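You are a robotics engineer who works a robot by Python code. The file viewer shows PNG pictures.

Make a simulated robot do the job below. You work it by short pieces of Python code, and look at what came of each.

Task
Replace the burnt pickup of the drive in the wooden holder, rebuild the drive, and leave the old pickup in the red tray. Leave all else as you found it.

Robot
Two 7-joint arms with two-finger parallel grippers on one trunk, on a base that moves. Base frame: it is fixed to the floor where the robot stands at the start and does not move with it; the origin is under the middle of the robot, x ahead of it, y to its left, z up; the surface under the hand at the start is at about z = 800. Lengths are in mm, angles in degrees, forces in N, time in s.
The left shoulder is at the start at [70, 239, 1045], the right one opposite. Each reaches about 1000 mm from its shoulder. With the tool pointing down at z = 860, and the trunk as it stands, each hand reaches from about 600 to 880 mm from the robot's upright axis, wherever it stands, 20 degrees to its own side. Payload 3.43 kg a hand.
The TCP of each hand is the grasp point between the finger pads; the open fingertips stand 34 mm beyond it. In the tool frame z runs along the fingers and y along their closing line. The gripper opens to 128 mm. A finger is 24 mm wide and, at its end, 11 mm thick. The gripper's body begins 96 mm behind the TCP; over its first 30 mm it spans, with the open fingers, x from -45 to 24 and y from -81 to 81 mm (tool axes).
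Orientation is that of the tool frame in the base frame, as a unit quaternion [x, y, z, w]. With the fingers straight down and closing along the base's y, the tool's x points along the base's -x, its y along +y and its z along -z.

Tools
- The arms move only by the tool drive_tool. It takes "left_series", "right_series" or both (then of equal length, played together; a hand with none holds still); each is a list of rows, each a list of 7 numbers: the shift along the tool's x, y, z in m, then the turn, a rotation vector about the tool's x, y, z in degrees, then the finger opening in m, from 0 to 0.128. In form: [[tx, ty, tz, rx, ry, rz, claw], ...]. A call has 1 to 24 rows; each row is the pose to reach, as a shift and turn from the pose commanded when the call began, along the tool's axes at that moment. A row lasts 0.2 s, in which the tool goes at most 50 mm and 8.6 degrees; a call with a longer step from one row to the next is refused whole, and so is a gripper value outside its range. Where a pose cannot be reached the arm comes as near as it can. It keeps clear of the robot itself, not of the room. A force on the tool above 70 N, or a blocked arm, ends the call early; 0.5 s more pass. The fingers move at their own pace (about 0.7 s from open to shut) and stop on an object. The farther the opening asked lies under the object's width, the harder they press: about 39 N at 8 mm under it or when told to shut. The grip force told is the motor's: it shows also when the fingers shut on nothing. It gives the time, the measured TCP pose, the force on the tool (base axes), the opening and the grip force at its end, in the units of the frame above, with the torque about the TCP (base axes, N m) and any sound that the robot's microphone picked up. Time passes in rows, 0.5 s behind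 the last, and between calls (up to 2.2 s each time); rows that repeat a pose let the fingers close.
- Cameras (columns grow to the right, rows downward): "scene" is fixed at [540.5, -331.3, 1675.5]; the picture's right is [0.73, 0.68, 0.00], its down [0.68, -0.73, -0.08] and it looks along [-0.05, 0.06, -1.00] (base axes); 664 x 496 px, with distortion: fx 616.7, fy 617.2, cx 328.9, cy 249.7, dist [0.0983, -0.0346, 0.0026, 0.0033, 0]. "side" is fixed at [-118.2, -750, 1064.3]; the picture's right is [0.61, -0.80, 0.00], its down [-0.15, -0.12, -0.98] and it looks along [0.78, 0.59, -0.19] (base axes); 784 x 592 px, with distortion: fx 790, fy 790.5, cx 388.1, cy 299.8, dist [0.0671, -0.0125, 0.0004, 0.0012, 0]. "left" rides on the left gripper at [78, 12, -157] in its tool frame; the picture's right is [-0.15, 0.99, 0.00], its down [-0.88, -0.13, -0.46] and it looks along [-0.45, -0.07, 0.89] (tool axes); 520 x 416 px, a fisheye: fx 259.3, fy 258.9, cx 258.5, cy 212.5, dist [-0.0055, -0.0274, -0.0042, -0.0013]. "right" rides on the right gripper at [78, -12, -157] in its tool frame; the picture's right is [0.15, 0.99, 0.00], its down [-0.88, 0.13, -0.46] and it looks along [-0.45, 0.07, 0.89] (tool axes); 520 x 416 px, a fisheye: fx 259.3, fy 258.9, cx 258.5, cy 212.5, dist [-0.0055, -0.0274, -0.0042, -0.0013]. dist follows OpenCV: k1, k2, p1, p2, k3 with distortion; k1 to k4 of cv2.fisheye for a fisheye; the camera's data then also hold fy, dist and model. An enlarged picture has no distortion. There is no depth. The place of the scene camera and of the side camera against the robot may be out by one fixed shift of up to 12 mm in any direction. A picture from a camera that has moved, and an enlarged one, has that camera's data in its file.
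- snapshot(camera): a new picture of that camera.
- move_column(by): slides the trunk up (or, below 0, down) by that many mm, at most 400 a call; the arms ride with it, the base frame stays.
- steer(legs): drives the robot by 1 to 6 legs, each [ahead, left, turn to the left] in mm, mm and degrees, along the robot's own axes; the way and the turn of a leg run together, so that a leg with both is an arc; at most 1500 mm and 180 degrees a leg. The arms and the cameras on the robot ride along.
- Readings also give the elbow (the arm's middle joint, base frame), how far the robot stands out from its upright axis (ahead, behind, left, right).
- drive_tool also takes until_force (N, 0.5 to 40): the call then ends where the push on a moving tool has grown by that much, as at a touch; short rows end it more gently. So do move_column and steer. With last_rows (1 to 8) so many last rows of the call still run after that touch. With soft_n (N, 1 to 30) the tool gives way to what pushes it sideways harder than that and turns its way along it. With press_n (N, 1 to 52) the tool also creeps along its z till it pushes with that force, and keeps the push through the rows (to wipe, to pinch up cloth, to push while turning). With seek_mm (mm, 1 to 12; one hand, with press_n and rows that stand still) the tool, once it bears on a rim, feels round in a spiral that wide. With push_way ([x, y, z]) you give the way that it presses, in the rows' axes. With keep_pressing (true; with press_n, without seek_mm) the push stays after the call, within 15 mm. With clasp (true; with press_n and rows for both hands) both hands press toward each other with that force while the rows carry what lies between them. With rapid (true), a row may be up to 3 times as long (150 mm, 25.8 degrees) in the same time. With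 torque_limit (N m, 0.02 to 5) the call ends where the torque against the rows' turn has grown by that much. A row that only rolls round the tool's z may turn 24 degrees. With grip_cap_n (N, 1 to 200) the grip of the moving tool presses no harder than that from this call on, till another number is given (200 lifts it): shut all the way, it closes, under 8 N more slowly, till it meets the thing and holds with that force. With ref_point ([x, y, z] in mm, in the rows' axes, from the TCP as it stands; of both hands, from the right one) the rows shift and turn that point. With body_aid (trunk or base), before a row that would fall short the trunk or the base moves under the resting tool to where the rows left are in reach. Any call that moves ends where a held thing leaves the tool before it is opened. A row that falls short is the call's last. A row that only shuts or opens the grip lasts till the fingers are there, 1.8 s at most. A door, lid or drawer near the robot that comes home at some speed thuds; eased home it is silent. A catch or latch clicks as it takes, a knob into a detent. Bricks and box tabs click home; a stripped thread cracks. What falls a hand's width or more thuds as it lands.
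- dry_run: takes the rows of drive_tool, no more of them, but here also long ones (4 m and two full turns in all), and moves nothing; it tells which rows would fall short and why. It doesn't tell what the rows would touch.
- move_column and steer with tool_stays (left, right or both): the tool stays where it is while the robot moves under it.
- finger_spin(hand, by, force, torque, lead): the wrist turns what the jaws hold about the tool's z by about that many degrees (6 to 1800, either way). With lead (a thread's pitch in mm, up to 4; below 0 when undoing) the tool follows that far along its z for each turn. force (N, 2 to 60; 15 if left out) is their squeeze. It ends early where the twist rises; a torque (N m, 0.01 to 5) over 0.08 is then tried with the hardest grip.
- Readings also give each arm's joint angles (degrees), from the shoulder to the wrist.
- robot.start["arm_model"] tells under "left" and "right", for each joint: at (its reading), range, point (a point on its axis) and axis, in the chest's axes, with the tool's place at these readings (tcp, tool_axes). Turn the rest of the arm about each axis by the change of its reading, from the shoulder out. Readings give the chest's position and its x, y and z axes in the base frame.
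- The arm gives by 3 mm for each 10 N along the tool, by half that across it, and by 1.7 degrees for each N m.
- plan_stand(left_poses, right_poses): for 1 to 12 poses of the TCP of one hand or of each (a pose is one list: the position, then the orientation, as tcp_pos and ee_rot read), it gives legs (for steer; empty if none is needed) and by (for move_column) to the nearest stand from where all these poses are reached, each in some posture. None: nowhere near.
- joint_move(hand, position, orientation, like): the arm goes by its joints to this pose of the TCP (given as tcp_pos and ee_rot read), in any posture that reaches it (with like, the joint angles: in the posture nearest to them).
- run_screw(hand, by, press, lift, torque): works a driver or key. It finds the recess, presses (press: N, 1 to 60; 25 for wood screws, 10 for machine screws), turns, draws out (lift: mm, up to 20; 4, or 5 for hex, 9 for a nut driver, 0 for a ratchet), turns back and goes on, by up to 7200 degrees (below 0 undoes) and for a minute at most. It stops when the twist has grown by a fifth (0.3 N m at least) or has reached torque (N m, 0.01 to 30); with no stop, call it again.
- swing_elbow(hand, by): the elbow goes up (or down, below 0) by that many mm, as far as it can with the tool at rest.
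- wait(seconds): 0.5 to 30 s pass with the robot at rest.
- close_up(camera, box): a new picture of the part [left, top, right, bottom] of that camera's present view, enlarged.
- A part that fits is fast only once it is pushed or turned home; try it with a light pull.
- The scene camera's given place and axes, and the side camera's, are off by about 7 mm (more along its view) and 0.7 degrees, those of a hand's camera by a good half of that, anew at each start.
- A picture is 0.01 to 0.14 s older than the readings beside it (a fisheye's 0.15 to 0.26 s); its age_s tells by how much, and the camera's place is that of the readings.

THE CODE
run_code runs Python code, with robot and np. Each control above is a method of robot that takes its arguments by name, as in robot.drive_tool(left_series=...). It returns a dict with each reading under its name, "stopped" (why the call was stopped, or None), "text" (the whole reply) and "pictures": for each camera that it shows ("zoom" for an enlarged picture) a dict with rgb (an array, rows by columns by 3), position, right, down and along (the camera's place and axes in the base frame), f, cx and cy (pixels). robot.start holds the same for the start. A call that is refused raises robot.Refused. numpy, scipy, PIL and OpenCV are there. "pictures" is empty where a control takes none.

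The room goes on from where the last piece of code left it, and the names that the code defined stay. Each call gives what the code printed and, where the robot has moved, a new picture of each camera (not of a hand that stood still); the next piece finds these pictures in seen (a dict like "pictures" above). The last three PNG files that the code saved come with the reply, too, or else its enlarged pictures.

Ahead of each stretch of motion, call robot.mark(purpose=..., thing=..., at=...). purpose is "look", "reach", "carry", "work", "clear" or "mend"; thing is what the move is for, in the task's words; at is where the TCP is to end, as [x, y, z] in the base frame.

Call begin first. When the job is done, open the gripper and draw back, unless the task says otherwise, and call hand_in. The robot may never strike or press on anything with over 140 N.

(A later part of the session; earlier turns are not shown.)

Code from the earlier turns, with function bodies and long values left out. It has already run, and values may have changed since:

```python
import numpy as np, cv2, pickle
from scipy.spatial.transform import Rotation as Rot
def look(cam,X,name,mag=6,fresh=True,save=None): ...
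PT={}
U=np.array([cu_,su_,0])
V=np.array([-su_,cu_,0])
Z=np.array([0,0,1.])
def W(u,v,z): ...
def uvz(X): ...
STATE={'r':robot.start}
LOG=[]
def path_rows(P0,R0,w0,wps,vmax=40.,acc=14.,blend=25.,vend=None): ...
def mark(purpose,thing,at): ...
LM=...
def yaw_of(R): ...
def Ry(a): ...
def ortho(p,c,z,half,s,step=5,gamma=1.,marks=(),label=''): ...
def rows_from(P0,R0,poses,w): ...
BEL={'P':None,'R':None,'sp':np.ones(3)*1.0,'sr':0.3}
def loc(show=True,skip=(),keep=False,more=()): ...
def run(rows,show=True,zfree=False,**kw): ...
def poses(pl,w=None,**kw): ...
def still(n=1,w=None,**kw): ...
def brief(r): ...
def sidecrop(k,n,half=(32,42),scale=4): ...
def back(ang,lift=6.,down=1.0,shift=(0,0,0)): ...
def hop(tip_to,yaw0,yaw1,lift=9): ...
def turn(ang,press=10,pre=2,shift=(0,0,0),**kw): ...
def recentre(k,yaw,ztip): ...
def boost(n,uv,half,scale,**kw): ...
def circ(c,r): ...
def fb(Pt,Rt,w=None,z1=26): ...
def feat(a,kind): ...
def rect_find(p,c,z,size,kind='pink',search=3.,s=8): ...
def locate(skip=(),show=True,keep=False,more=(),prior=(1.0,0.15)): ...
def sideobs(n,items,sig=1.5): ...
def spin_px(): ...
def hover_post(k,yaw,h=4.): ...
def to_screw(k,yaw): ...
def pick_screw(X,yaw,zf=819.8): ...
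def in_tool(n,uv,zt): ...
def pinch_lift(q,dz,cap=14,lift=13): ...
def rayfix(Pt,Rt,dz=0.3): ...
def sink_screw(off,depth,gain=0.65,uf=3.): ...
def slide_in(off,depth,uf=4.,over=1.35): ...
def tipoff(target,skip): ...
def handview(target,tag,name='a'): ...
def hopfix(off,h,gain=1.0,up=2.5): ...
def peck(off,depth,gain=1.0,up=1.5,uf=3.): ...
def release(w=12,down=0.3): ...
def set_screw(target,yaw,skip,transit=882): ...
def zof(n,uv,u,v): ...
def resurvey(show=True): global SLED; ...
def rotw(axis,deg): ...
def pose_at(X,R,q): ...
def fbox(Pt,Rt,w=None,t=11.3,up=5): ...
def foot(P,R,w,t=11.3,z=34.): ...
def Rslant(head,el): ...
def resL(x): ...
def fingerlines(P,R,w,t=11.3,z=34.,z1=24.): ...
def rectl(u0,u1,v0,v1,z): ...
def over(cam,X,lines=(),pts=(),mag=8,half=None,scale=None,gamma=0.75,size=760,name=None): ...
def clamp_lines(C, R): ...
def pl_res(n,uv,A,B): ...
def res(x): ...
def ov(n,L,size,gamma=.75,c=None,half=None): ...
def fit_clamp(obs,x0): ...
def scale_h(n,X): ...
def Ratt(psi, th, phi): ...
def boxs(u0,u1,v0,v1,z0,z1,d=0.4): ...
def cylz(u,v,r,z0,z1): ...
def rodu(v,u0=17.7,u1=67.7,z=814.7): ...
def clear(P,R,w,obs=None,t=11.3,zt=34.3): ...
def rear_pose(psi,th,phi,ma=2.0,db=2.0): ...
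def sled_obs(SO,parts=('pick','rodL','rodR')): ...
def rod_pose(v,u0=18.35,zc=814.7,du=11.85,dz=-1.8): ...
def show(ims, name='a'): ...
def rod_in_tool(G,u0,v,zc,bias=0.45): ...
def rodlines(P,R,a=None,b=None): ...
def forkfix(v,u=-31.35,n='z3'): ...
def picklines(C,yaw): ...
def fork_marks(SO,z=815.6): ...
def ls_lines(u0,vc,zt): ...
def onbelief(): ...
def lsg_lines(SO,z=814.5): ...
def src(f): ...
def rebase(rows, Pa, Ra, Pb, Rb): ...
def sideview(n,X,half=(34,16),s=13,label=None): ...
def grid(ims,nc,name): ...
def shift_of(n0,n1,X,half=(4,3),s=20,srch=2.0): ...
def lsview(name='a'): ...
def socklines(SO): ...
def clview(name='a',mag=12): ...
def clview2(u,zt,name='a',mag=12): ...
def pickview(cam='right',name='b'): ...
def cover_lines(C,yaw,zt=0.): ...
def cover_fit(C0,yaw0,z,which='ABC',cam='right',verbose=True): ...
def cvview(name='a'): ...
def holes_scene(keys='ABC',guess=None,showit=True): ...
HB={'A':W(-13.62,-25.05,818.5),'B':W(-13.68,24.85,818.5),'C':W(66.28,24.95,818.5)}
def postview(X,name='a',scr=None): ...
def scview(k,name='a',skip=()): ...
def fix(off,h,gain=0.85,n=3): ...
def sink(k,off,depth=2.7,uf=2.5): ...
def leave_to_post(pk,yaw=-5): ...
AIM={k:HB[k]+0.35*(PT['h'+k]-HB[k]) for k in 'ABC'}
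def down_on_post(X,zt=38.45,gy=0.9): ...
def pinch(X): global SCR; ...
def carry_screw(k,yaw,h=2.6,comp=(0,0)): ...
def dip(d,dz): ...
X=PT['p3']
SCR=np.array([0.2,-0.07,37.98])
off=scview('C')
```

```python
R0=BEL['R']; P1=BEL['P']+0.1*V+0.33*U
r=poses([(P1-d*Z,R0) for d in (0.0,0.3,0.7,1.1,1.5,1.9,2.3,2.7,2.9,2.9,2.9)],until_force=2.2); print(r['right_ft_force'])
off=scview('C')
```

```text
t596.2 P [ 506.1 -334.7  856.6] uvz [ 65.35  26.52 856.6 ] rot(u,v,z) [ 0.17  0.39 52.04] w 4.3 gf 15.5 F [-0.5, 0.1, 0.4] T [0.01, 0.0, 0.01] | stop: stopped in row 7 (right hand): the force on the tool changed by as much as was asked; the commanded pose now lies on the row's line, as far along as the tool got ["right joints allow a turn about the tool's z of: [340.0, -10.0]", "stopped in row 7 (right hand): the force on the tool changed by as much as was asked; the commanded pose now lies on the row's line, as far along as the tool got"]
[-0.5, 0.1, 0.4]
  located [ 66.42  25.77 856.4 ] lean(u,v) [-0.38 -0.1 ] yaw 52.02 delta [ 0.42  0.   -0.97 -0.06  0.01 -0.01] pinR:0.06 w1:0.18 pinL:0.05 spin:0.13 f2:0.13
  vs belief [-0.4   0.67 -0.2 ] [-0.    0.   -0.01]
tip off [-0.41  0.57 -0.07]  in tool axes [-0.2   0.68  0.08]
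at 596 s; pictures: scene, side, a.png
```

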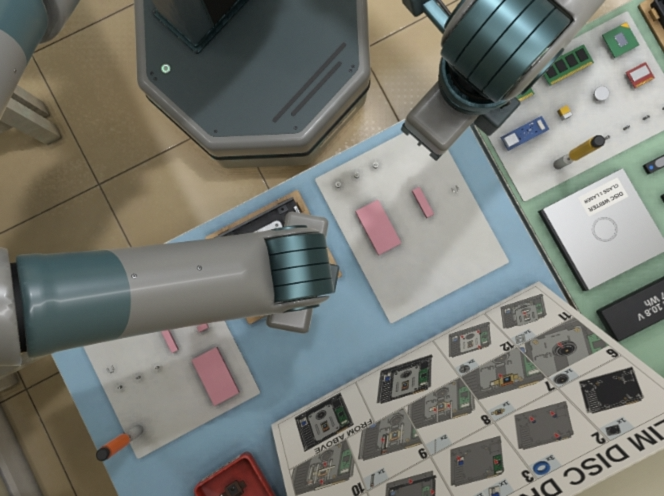

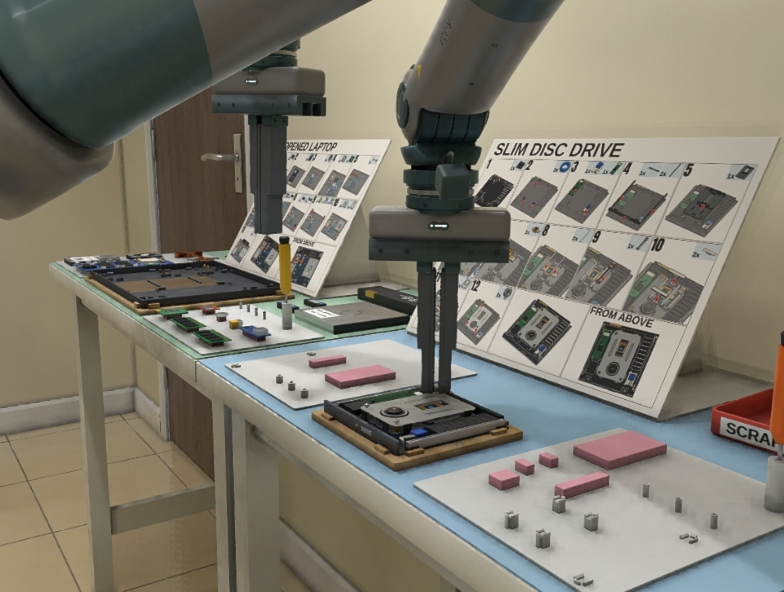

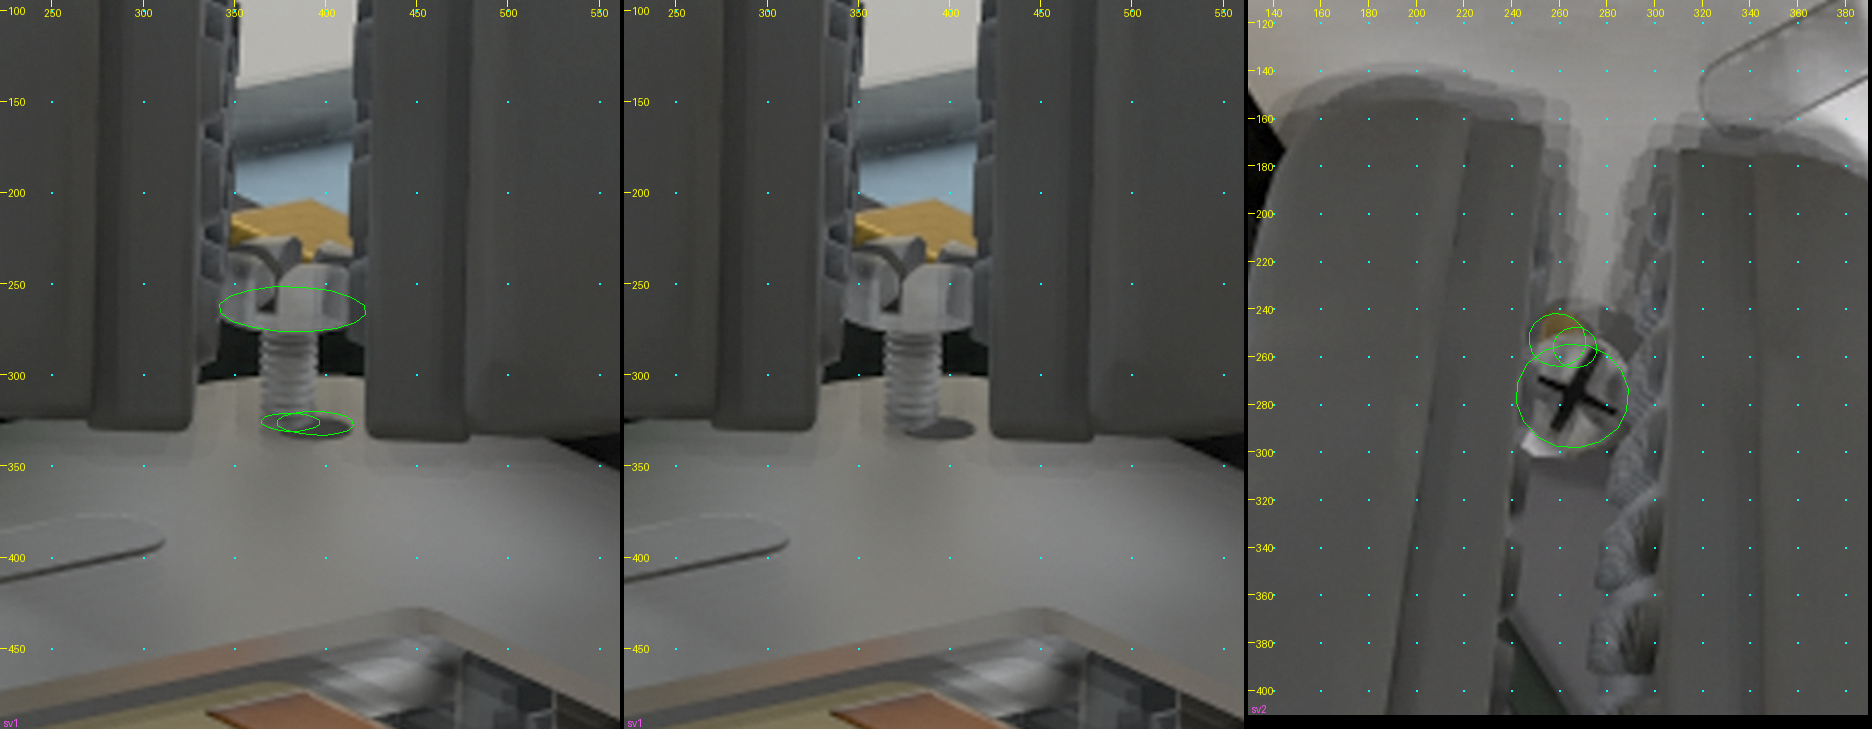

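```python
R0=BEL['R']; P0=BEL['P']; P1=P0+R0@np.array([0.28,-0.68,0])
r=poses([(P0+(P1-P0)*0.6+0.15*Z,R0),(P1+0.1*Z,R0),(P1,R0)]+[(P1-d*Z,R0) for d in (0.3,0.7,1.1,1.5,1.9,2.3,2.7,2.7,2.7)],until_force=2.2); print(r['right_ft_force'])
off=scview('C')
```

```text
t597.9 P [ 506.5 -334.6  856.6] uvz [ 65.69  26.76 856.6 ] rot(u,v,z) [ 0.17  0.39 52.04] w 4.3 gf 16.3 F [0.5, -0.5, 0.5] T [-0.01, 0.0, 0.02] | stop: stopped in row 6 (right hand): the force on the tool changed by as much as was asked; the commanded pose now lies on the row's line, as far along as the tool got ["right joints allow a turn about the tool's z of: [340.0, -10.0]", "stopped in row 6 (right hand): the force on the tool changed by as much as was asked; the commanded pose now lies on the row's line, as far along as the tool got"]
[0.5, -0.5, 0.5]
  located [ 66.78  25.94 856.39] lean(u,v) [-0.38 -0.09] yaw 52.03 delta [ 0.45  0.02 -0.93 -0.06  0.03 -0.  ] pinR:0.05 w1:0.19 pinL:0.06 spin:0.12 f2:0.13
  vs belief [-0.01  0.8  -0.21] [ 0.   -0.01  0.01]
tip off [-0.05  0.74 -0.09]  in tool axes [-0.55  0.5   0.09]
at 598 s; pictures: scene, side, a.png
```

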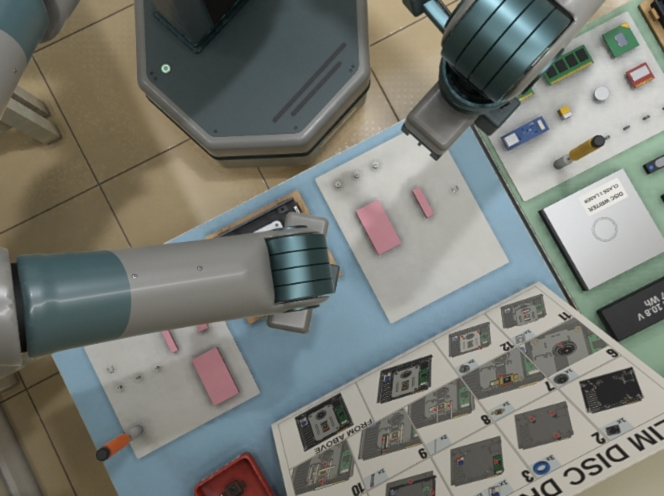

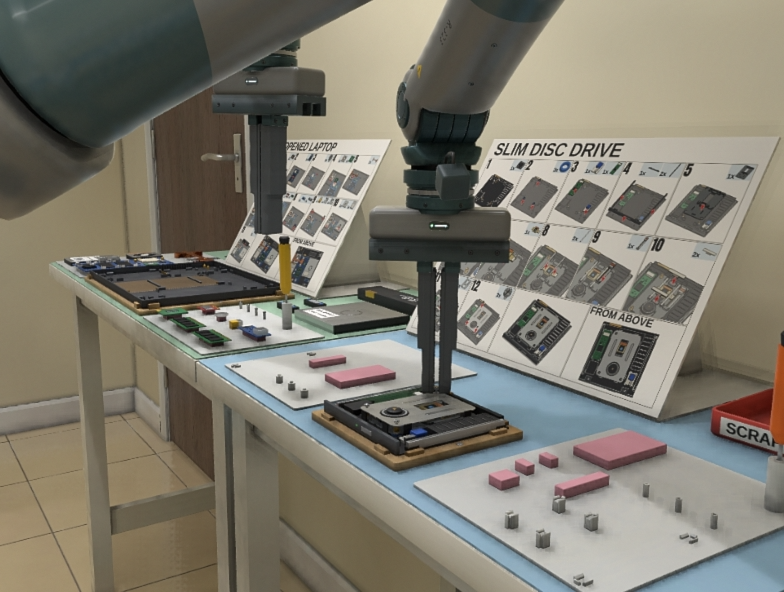

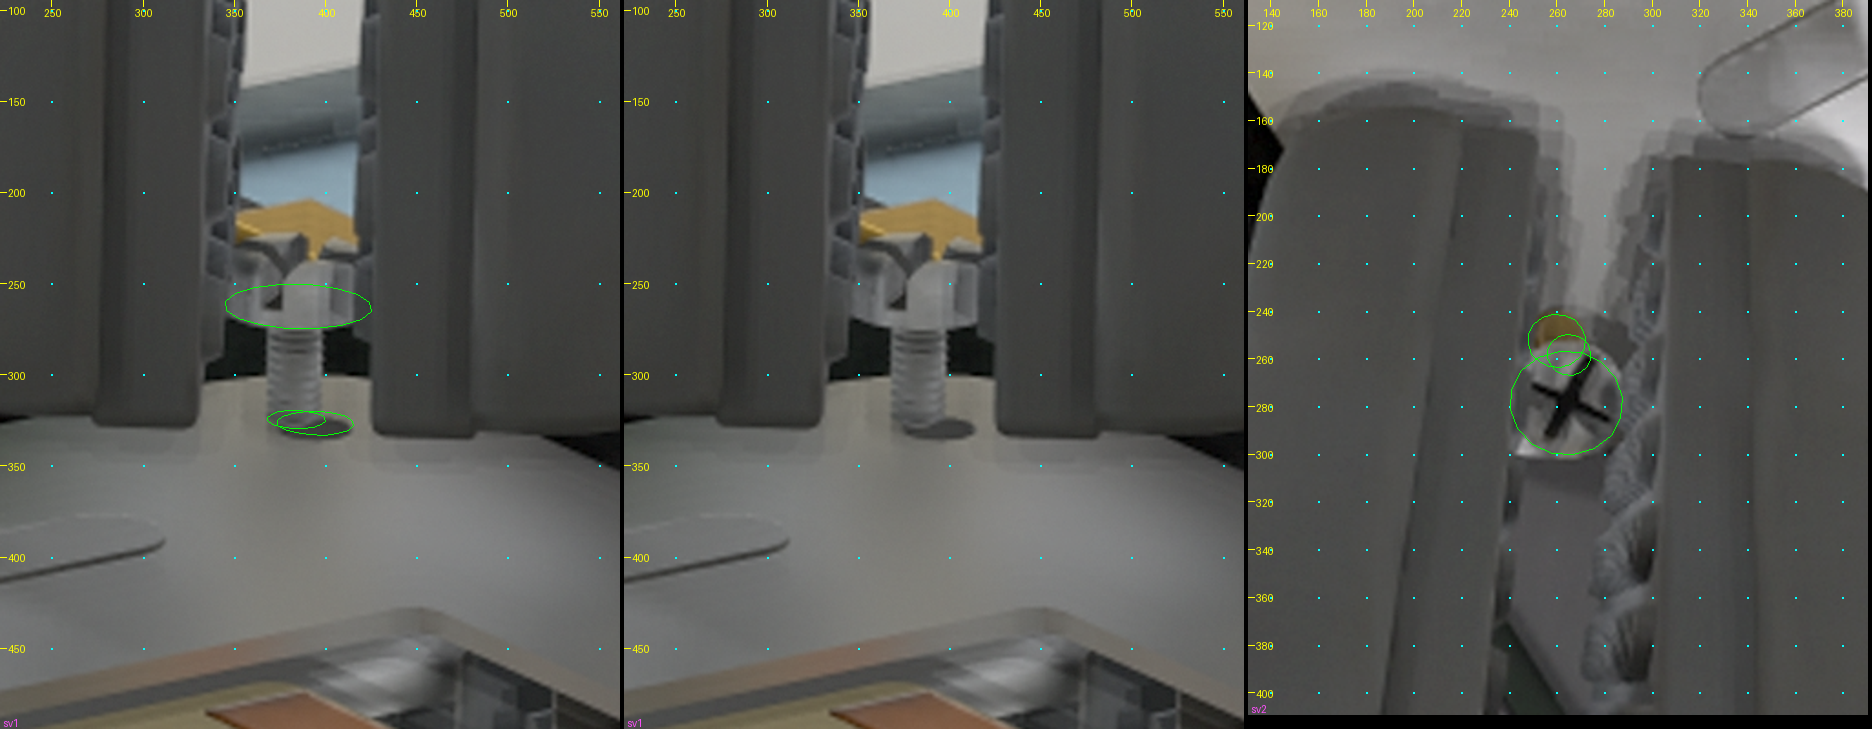

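```python
R0=BEL['R']; P0=BEL['P']; P1=P0+0.08*U-0.9*V+0.2*Z
r=poses([(P0+(P1-P0)*0.5+0.3*Z,R0),(P1+0.2*Z,R0),(P1,R0),(P1,R0),(P1,R0)]); print(r['right_mean force'])
off=scview('C')
```

```text
t599.0 P [ 505.9 -335.5  856.4] uvz [ 65.44  25.7  856.4 ] rot(u,v,z) [-0.23 -0.04 52.04] w 4.3 gf 16.7 F [-0.3, 0.6, 0.6] T [-0.02, -0.02, 0.03] | stop: None ["right joints allow a turn about the tool's z of: [340.0, -10.0]"]
[-0.28, -0.37, -0.1]
  located [ 66.48  24.4  856.77] lean(u,v) [-0.29 -0.23] yaw 52.02 delta [-0.26 -0.65 -0.65 -0.28  0.19  0.05] pinR:0.08 w1:0.15 pinL:0.06 spin:0.21 f2:0.23
  vs belief [-0.37 -0.64  0.18] [-0.14 -0.09 -0.  ]
tip off [-0.29 -0.89  0.3 ]  in tool axes [ 0.88 -0.32 -0.29]
at 599 s; pictures: scene, side, a.png
```

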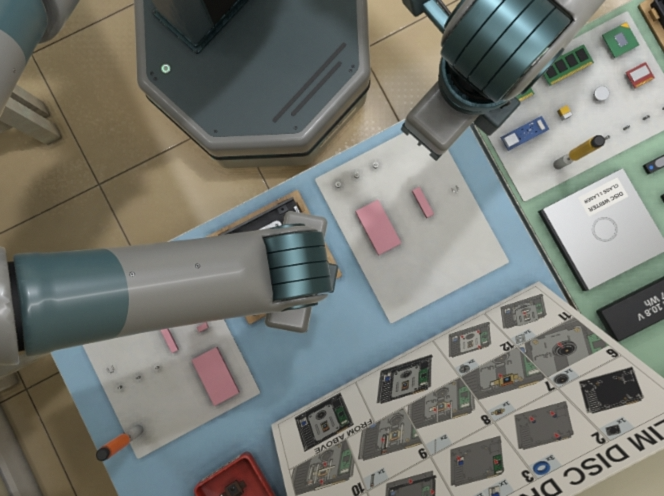

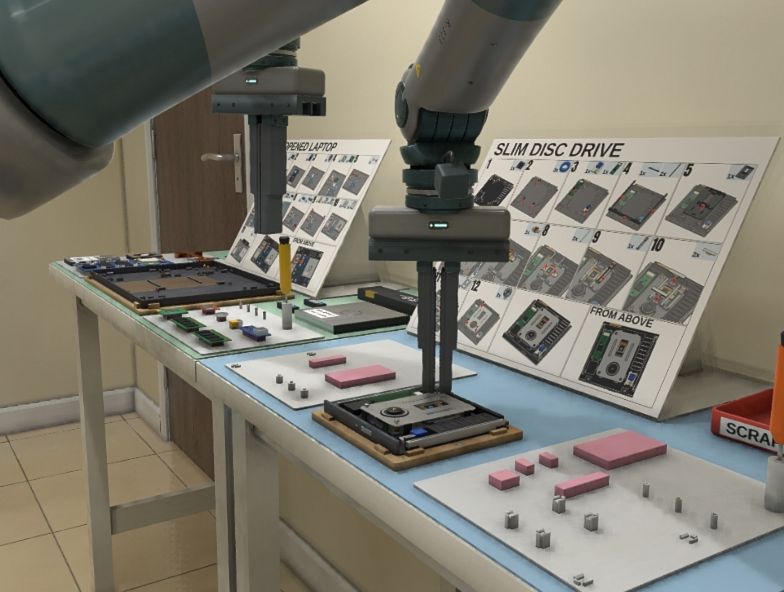

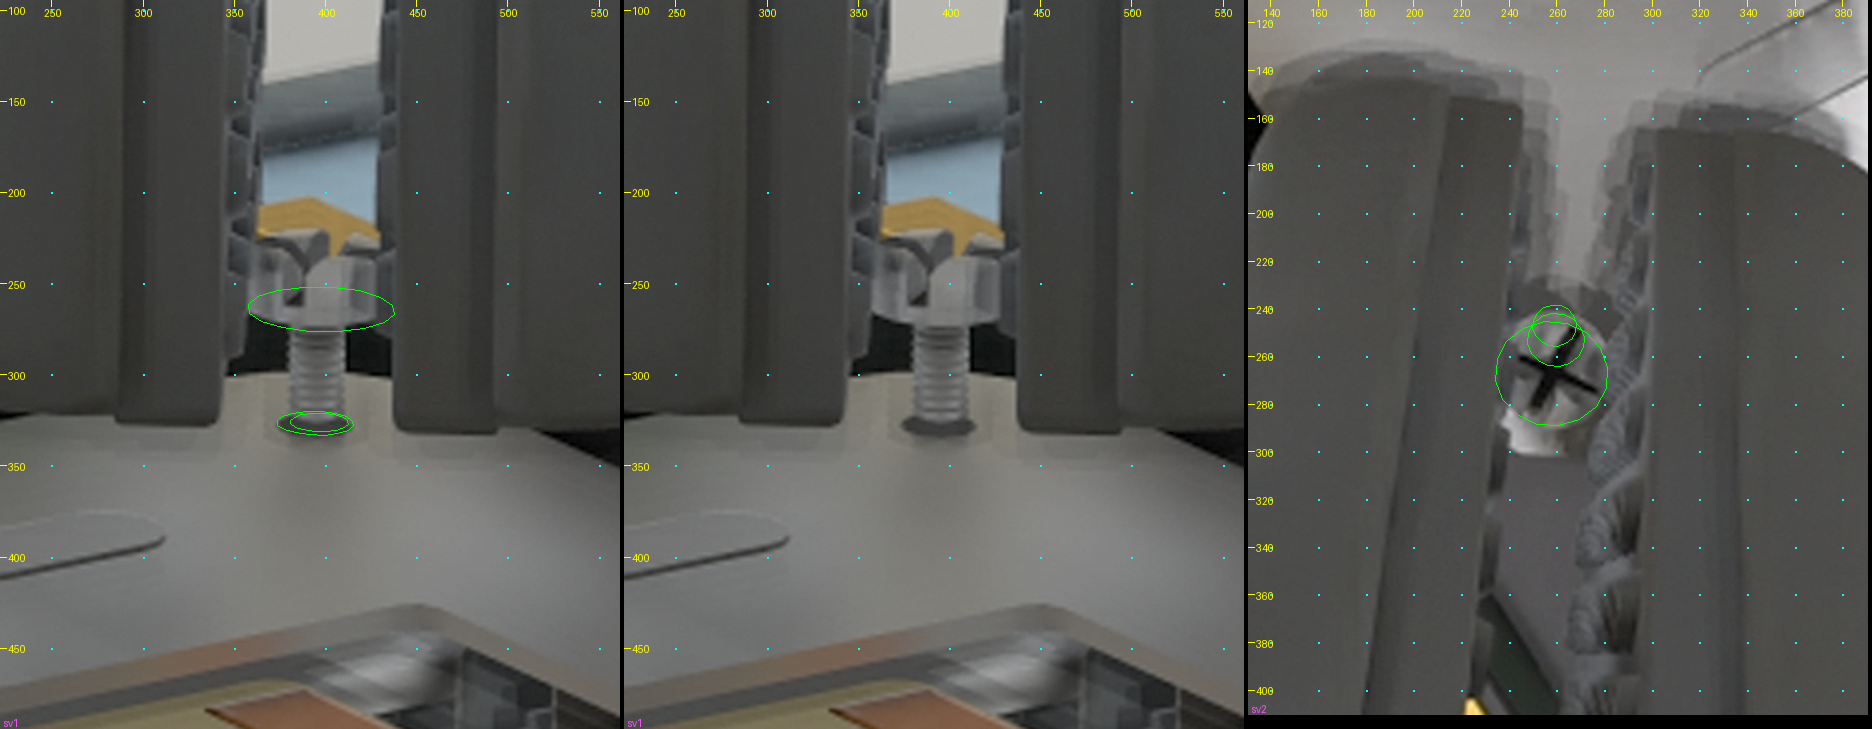

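```python
R0=BEL['R']; P0=BEL['P']
pl=[(P0+a*U+b*V-d*Z,R0) for a,b,d in[(0.05,0.3,0.4),(0.1,0.5,0.75),(0.15,0.7,0.95),(0.15,0.8,1.1)]]; pl+=[pl[-1]]*2
r=poses(pl); print(r['right_mean force'])
off=scview('C')
```

```text
t600.3 P [ 506.4 -335.9  856.5] uvz [ 66.05  25.5  856.5 ] rot(u,v,z) [-0.23 -0.04 52.04] w 4.3 gf 16.2 F [-0.5, -0.7, -1.5] T [0.0, 0.0, 0.01] | stop: None ["right joints allow a turn about the tool's z of: [340.0, -10.0]"]
[-0.46, 0.24, -0.5]
  located [ 66.7   25.57 855.64] lean(u,v) [-0.22 -0.23] yaw 52.01 delta [-0.13 -0.28 -0.39 -0.24  0.09  0.05] pinR:0.17 w1:0.34 pinL:0.11 spin:0.55 f2:0.15
  vs belief [ 0.06  0.37 -0.04] [-0.   -0.07 -0.01]
tip off [-0.03  0.28 -0.84]  in tool axes [-0.2   0.19  0.84]
at 600 s; pictures: scene, side, a.png
```

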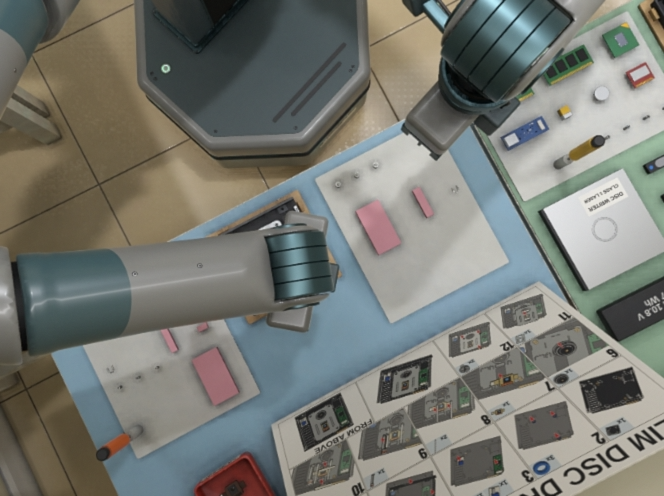

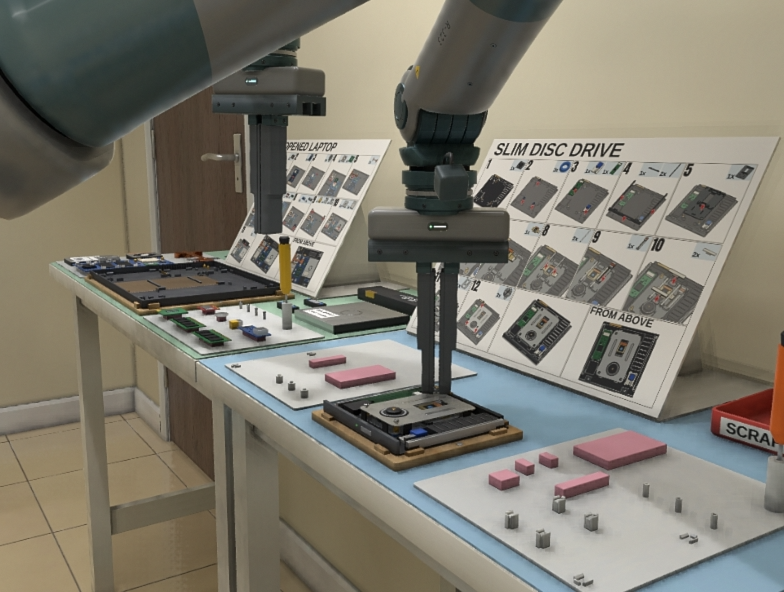

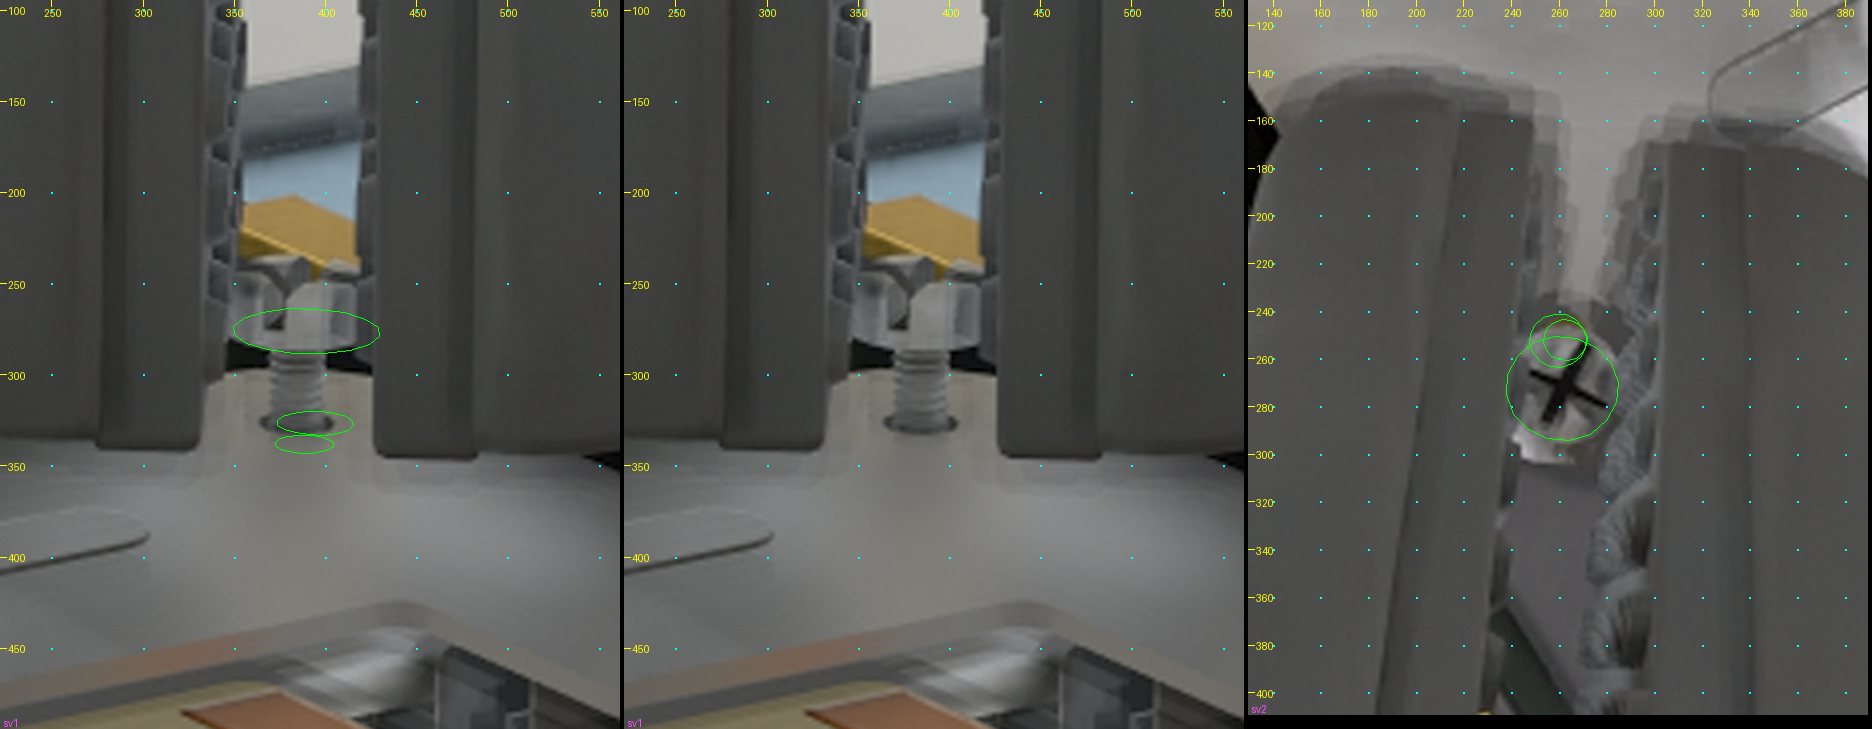

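```python
R0=BEL['R']; P0=BEL['P']; P1=P0-0.08*U+0.15*V
r=poses([(P1-d*Z,R0) for d in (0.3,0.7,1.1,1.5,1.9,2.1,2.1,2.1)],until_force=2.4); print(r['right_ft_force'])
off=scview('C')
```

```text
t602.4 P [ 506.7 -335.9  854. ] uvz [ 66.33  25.6  854.  ] rot(u,v,z) [-0.12 -0.02 52.04] w 4.3 gf 16.0 F [-0.6, 0.8, -0.1] T [0.06, 0.03, 0.02] | stop: stopped in row 8 (right hand): the force on the tool changed by as much as was asked; the commanded pose now lies on the row's line, as far along as the tool got ["right joints allow a turn about the tool's z of: [340.0, -10.0]", "stopped in row 8 (right hand): the force on the tool changed by as much as was asked; the commanded pose now lies on the row's line, as far along as the tool got"]
[-0.6, 0.8, -0.1]
  located [ 66.47  25.86 854.22] lean(u,v) [-0.18 -0.23] yaw 52.01 delta [-0.13 -1.13 -0.46 -0.2   0.07  0.02] pinR:0.14 w1:0.35 pinL:0.11 spin:0.70 f2:0.15
  vs belief [-0.14  0.14  0.22] [ 0.   -0.04  0.  ]
tip off [-0.23  0.57 -2.26]  in tool axes [-0.32  0.53  2.25]
at 602 s; pictures: scene, side, a.png
```

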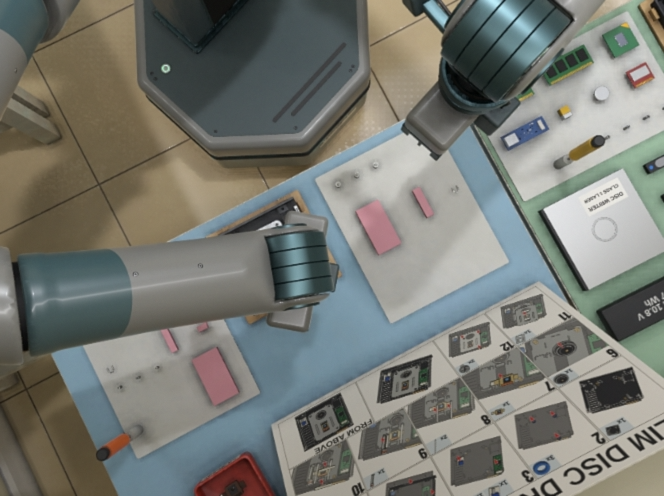

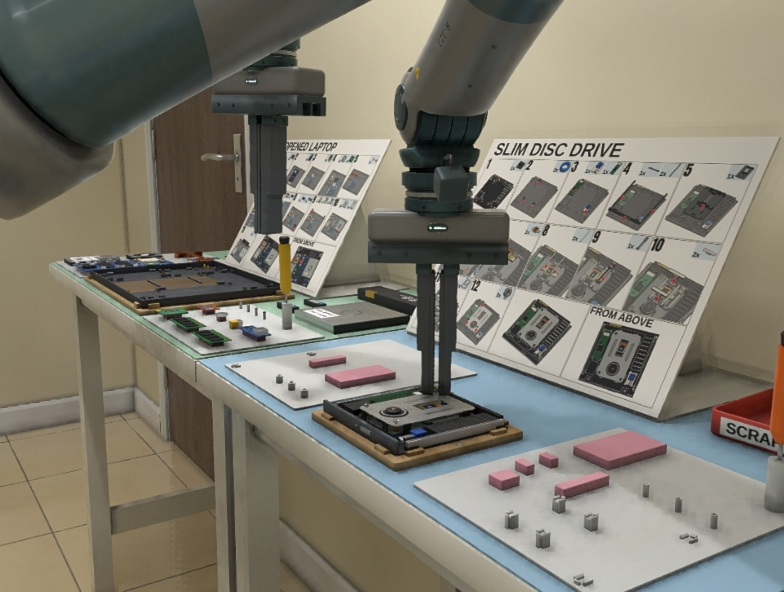

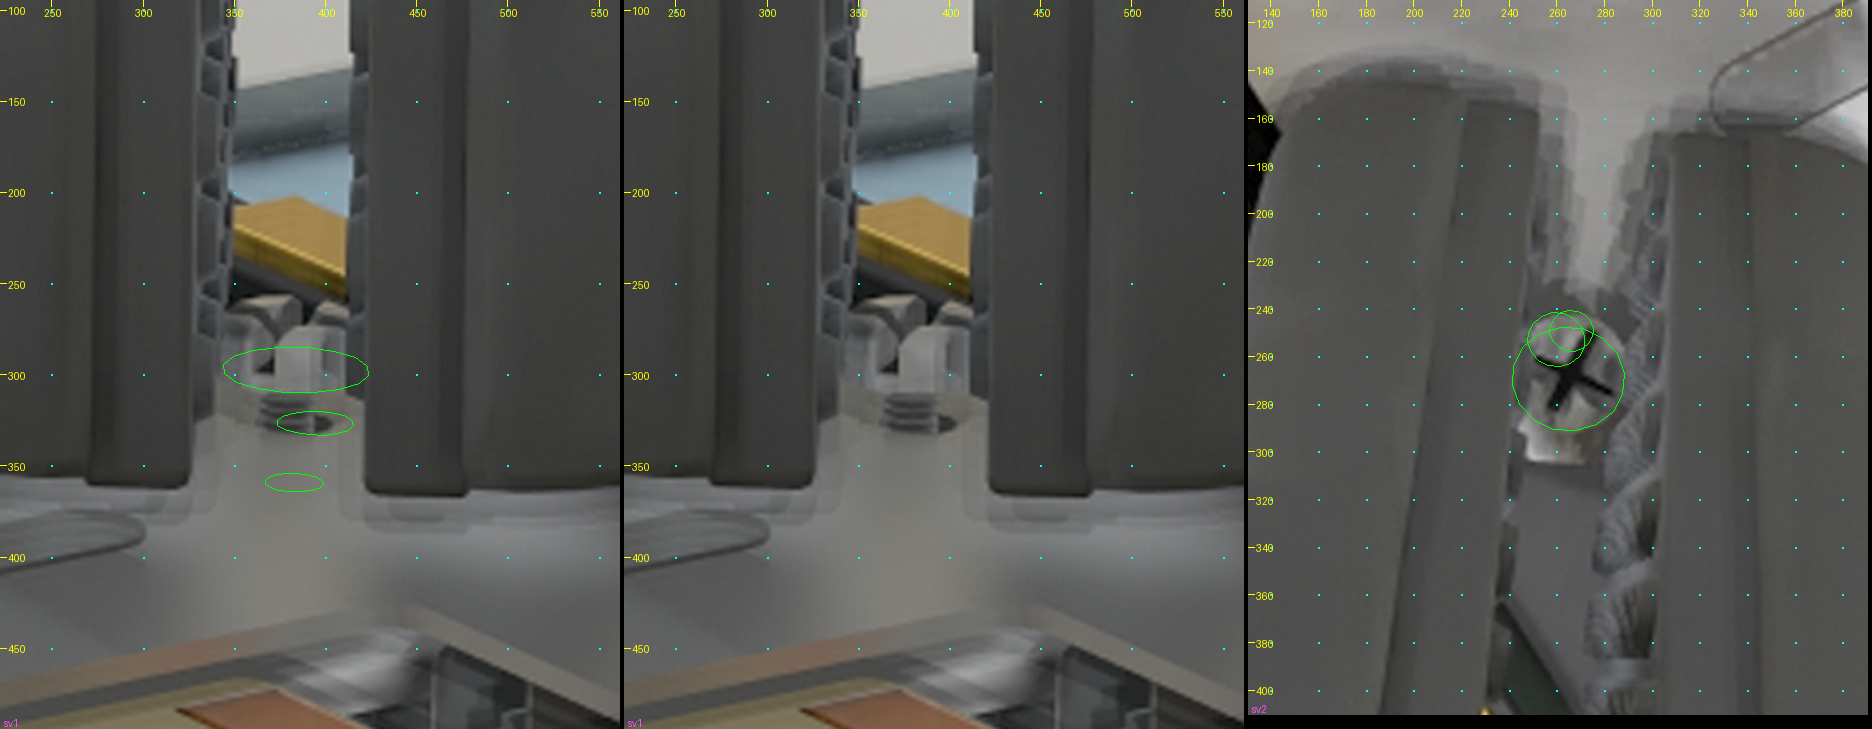

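```python
for t,P,R,w in LOG:
    if t<235 and (w>13 or t<30): print('%.1f'%t,uvz(P).round(1),'yaw %.0f'%yaw_of(R),'lean',np.degrees([R[:,2]@U,R[:,2]@V]).round(1),w)
print([k for k in PT if k not in ('p1','p2','p3')])
p=look('scene',W(146,-272,885),'drv',7)
show([ortho(p,(146,-272),932.7,(14,14),22,step=2),ortho(p,(146.7,-271.6),838.7,(14,14),22,step=2),sideview(look('side',W(146,-272,885),'drs',3),W(146,-272,875),(30,70),4.5)],'a')
```

```text
3.6 [ 142.5 -272.2  985. ] yaw -0 lean [ 0.2 -0.1] 45.4
5.1 [ 147.  -273.   897.3] yaw 0 lean [1.3 0.8] 29.0
5.6 [ 146.9 -272.9  897.3] yaw 0 lean [1.3 0.8] 29.0
6.8 [ 147.2 -273.2  897.3] yaw 0 lean [1.1 1. ] 15.2
8.5 [ 146.1 -272.6  951.7] yaw 0 lean [1.1 1. ] 15.2
11.2 [-14.6 -25.3 922.6] yaw -0 lean [0.2 0. ] 15.2
77.5 [-11.6 -19.7 919.7] yaw 31 lean [ 0.1 -0.5] 15.2
80.6 [-13.2 -23.5 918.9] yaw 131 lean [0.1 0.1] 15.2
81.4 [-16.2 -24.  916.1] yaw 130 lean [0.  0.1] 15.2
82.5 [-14.  -24.6 914.4] yaw 130 lean [ 0.1 -0. ] 15.2
86.8 [-14.5 -24.4 915.1] yaw 40 lean [0.1 0.1] 15.2
90.4 [-13.7 -24.4 916.4] yaw 121 lean [-0.1  0. ] 15.2
95.1 [-13.3 -24.6 916.4] yaw 39 lean [-0.2  0. ] 15.2
98.5 [-13.8 -24.4 916.2] yaw 120 lean [0.  0.1] 15.2
103.2 [-14.1 -24.2 917.2] yaw 39 lean [ 0.2 -0. ] 15.2
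106.7 [-14.2 -24.7 916.8] yaw 120 lean [0.  0.1] 15.2
111.4 [-13.8 -24.6 916.9] yaw 39 lean [-0.1  0.4] 15.2
114.9 [-14.2 -23.6 917.8] yaw 124 lean [-0.   0.3] 15.2
119.5 [-14.  -24.8 917.4] yaw 39 lean [0.1 0.5] 15.2
123.0 [-14.7 -24.5 919.4] yaw 125 lean [ 0.1 -0. ] 15.2
127.6 [-13.  -25.4 917.5] yaw 39 lean [-0.5 -0. ] 15.2
131.1 [-15.3 -24.1 919. ] yaw 124 lean [0.  0.1] 15.2
135.7 [-13.6 -24.9 918.4] yaw 39 lean [0.1 0.3] 15.2
140.3 [-13.2  25.2 917.2] yaw 90 lean [-0.1  0.1] 15.2
145.4 [-13.5  25.6 915.6] yaw 35 lean [-0.1  0.1] 15.2
149.0 [-14.1  26.3 916.7] yaw 120 lean [ 0.1 -0.1] 15.2
153.6 [-14.3  24.7 916.5] yaw 35 lean [-0.1 -0.1] 15.2
157.1 [-14.4  24.9 919.1] yaw 120 lean [-0.1 -0.1] 15.2
161.7 [-13.5  25.8 916. ] yaw 35 lean [-0.3 -0.3] 15.2
165.2 [-14.8  25.3 917.8] yaw 120 lean [-0.1  0. ] 15.2
169.8 [-14.3  25.  917.9] yaw 35 lean [-0.3  0.1] 15.2
173.3 [-13.6  23.9 917.1] yaw 120 lean [-0.1  0. ] 15.2
177.9 [-14.1  26.9 917.4] yaw 35 lean [-0.2  0.1] 15.2
182.4 [ 66.9  25.8 921.4] yaw 90 lean [ 0.2 -0.1] 15.2
183.1 [ 66.8  26.3 918.4] yaw 90 lean [0. 0.] 15.2
188.2 [ 66.8  25.1 915.4] yaw 35 lean [0.3 0.4] 15.2
191.8 [ 65.7  27.3 917.8] yaw 120 lean [ 0.1 -0. ] 15.2
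196.4 [ 66.   27.1 914.3] yaw 35 lean [ 0.4 -0.2] 15.2
199.9 [ 63.4  27.  917.2] yaw 120 lean [ 0.2 -0.1] 15.2
204.5 [ 65.8  27.6 915.9] yaw 35 lean [ 0.5 -0.5] 15.2
208.1 [ 65.7  26.4 917.6] yaw 120 lean [0.  0.1] 15.2
212.7 [ 66.6  26.7 917.5] yaw 35 lean [ 0.7 -0.3] 15.2
216.3 [ 65.7  26.3 918.1] yaw 120 lean [ 0.1 -0.1] 15.2
221.0 [ 66.7  25.3 917.8] yaw 35 lean [-0.1  0.1] 15.2
224.5 [ 65.9  26.5 919.5] yaw 120 lean [ 0.1 -0.1] 15.2
229.1 [ 66.2  24.3 916.6] yaw 35 lean [ 0.2 -0.2] 15.2
232.6 [ 66.7  25.4 921.1] yaw 120 lean [0. 0.] 15.2
['spin', 'pinR', 'pinL', 'peg1', 'peg2', 'peg3', 'cv1', 'cv2', 'cv3', 'cv4', 'lf1', 'lf2', 'sA', 'sB', 'sC', 'hole', 'cap', 'w1', 'w2', 'w3', 'f1', 'f2', 'f3', 'f4', 'f5', 'con', 'bA', 'bB', 'bC', 'f6', 'hA', 'hB', 'hC']
at 602 s; pictures: a.png
```

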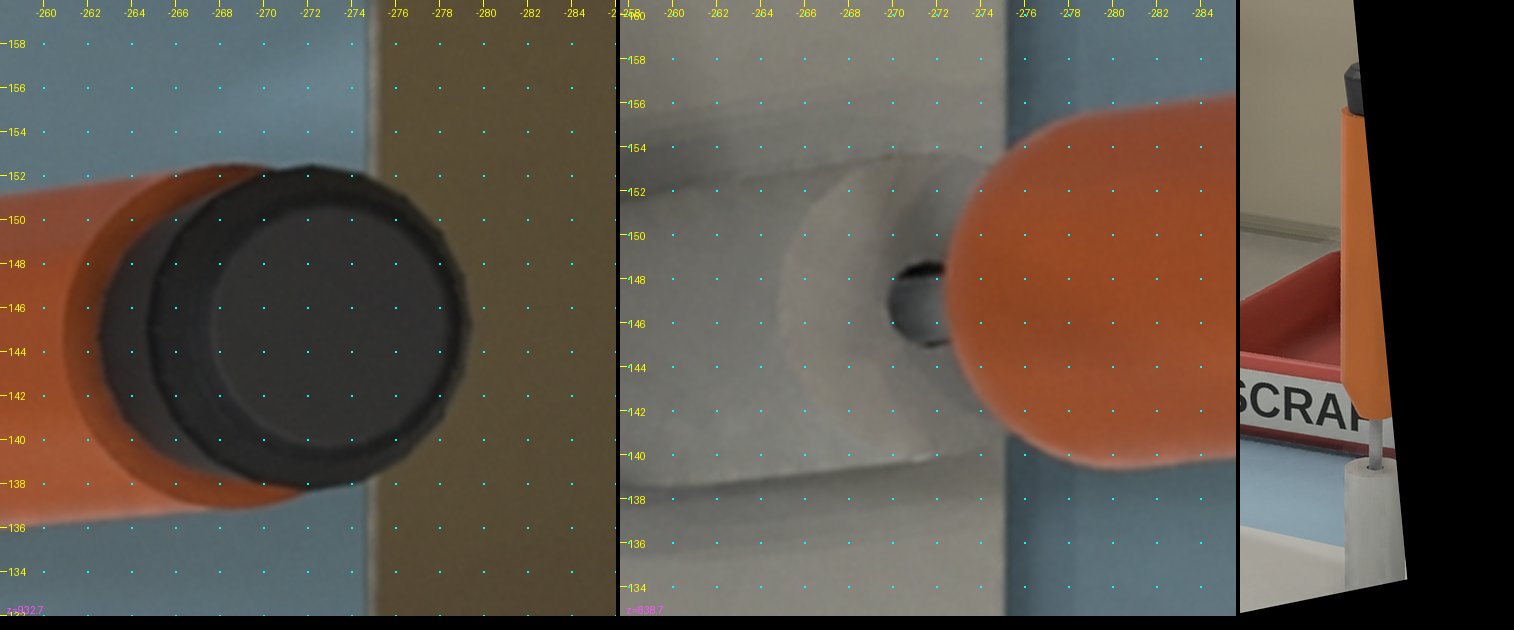

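```python
zt=0.8*np.pi/180*U+0.7*np.pi/180*V-Z; zt/=np.linalg.norm(zt)
def lean_R(yaw,zt):
    R=Ry(yaw); a=np.cross(R[:,2],zt); return Rot.from_rotvec(a).as_matrix()@R
RD=lean_R(0,zt); PD=W(145.6,-272.5,896.5)
R0=BEL['R']; P0=BEL['P']
rel=rows_from(P0,R0,[(P0,R0),(P0+0.3*Z,R0),(P0+0.5*Z,R0)],11)+rows_from(P0,R0,[(P0+3*Z,R0),(P0+9*Z,R0)],11)
P2=P0+9*Z
tail=path_rows(P2,R0,11,[(P2+25*Z,None,11),(W(128,-215,984),Ry(6),32),(PD-zt*84,RD,32),(PD,RD,32)],vmax=46,acc=13,blend=[18,30,14],vend=4)
rows=rel+rebase(tail,P2,R0,P0,R0); print(len(rows)); rows+=[rows[-1]]*min(3,24-len(rows))
for a in np.array(rows): print(uvz(P0+R0@a[:3]*1000).round(1),round(a[5]),round(a[6]*1000))
print(robot.dry_run(right_series=rows)['text'])
```

```text
18
[ 66.5  25.9 854.2] 0 11
[ 66.5  25.9 854.5] 0 11
[ 66.5  25.9 854.7] 0 11
[ 66.5  25.9 857.2] 0 11
[ 66.5  25.9 863.2] 0 11
[ 66.5  25.8 870.9] 0 11
[ 68.4  18.4 889.3] 1 12
[ 75.9 -10.9 902.8] 7 14
[ 86.3 -51.9 919.1] 15 18
[ 96.8 -92.9 935.4] 23 21
[ 107.3 -133.9  951.7] 31 25
[ 117.8 -174.9  968.1] 38 29
[ 128.7 -216.8  981.1] 46 31
[ 140.7 -260.4  981.3] 51 32
[ 144.9 -273.1  946.8] 52 32
[ 145.3 -272.8  917.2] 52 32
[ 145.5 -272.5  900.4] 52 32
[ 145.6 -272.5  896.5] 52 32
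[ 145.6 -272.5  896.5] 52 32
[ 145.6 -272.5  896.5] 52 32
[ 145.6 -272.5  896.5] 52 32
every row is in reach
at 602 s; pictures: scene, side
```

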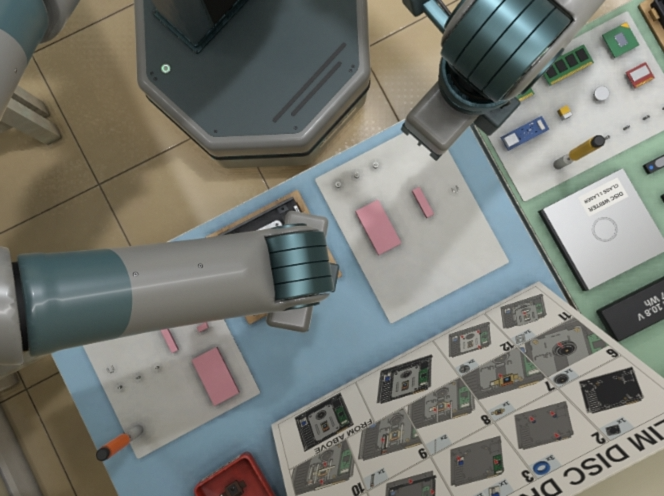

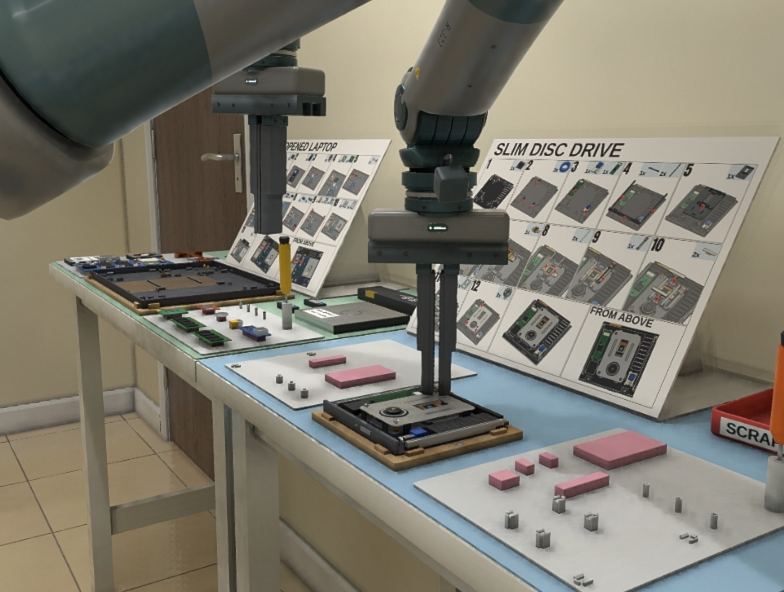

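```python
tail=path_rows(P2,R0,11,[(P2+25*Z,None,11),(W(132,-230,998),Ry(6),42),(PD-zt*102,RD,42),(PD-zt*40,RD,42),(PD,RD,30)],vmax=36,acc=11,blend=[18,25,14,5],vend=4)
rows=rel+rebase(tail,P2,R0,P0,R0); print(len(rows)); rows+=[rows[-1]]*min(3,24-len(rows))
for a in np.array(rows)[-11:]: print(uvz(P0+R0@a[:3]*1000).round(1),round(a[5]),round(a[6]*1000))
mark('reach','screwdriver',PD)
r=run(rows)
print(r['right_elbow'])
resurvey(); LM.update(p2=('dark',1.05),p3=('dark',1.05)); loc(show=2)
t=np.linspace(0,2*np.pi,25); ring=lambda C,r:[C+r*(np.cos(a)*U+np.sin(a)*V) for a in t]
CAP=W(145.1,-272.95,932.7); print('handle in tool',BEL['R'].T@(PD-BEL['P']))
show([over('right',PD+15*Z,[ring(CAP,5.5),ring(CAP-10.5*Z,7.8)]+fingerlines(BEL['P'],BEL['R'],r['right_grip_width']),mag=2,size=800)],'b')
ims=[]
for k in 'ABC':
    p=look('scene',HB[k],'hs'+k,12); ims.append(ortho(p,uvz(HB[k])[:2],822.3,(4,4),50,step=1))
p=look('scene',W(43,0,816),'sc2',8); ims.append(ortho(p,(43,0),816.15,(20,14),10,step=5,gamma=.8))
show(ims,'a')
```

```text
21
[ 122.  -190.9  981.2] 39 37
[ 130.2 -222.8  993.8] 45 41
[ 139.3 -256.4  998.3] 50 42
[ 144.5 -273.5  975.8] 52 42
[ 145.  -273.   940.6] 52 42
[ 145.3 -272.7  915.1] 52 36
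[ 145.5 -272.5  900.4] 52 31
[ 145.6 -272.5  896.5] 52 30
[ 145.6 -272.5  896.5] 52 30
[ 145.6 -272.5  896.5] 52 30
[ 145.6 -272.5  896.5] 52 30
t608.2 P [ 478.2 -644.6  896. ] uvz [ 145.81 -274.05  896.  ] rot(u,v,z) [ 0.86 -0.9   0.09] w 31.7 gf 0.0 F [0.1, -0.1, -0.5] T [-0.01, -0.03, -0.02] | stop: None ["right joints allow a turn about the tool's z of: [360.0, -20.0]"]
[134.7, -651.4, 1140.5]
survey w1 -0.01 -0.02 | w2 -0.00 -0.05 | w3 -0.01 -0.04 | spin -0.58 -0.08 SLED [-0.3   0.39]
rejected f4 [0.06 1.2 ] [1.27 0.68 1.7  0.  ]
  located [ 146.35 -272.29  896.  ] lean(u,v) [0.84 0.85] yaw 0.05 delta [ 0.06  0.67  0.34 -0.02 -0.09  0.02] pinR:0.02 p1:0.03 p2:0.02 p3:0.03 f2:0.08 f3:0.05 f1:0.04
  vs belief [ 0.75  0.21 -0.5 ] [ 0.15 -0.04  0.04]
handle in tool [ 0.74 -0.2  -0.52]
at 608 s; pictures: scene, right, side, b.png, a.png
```

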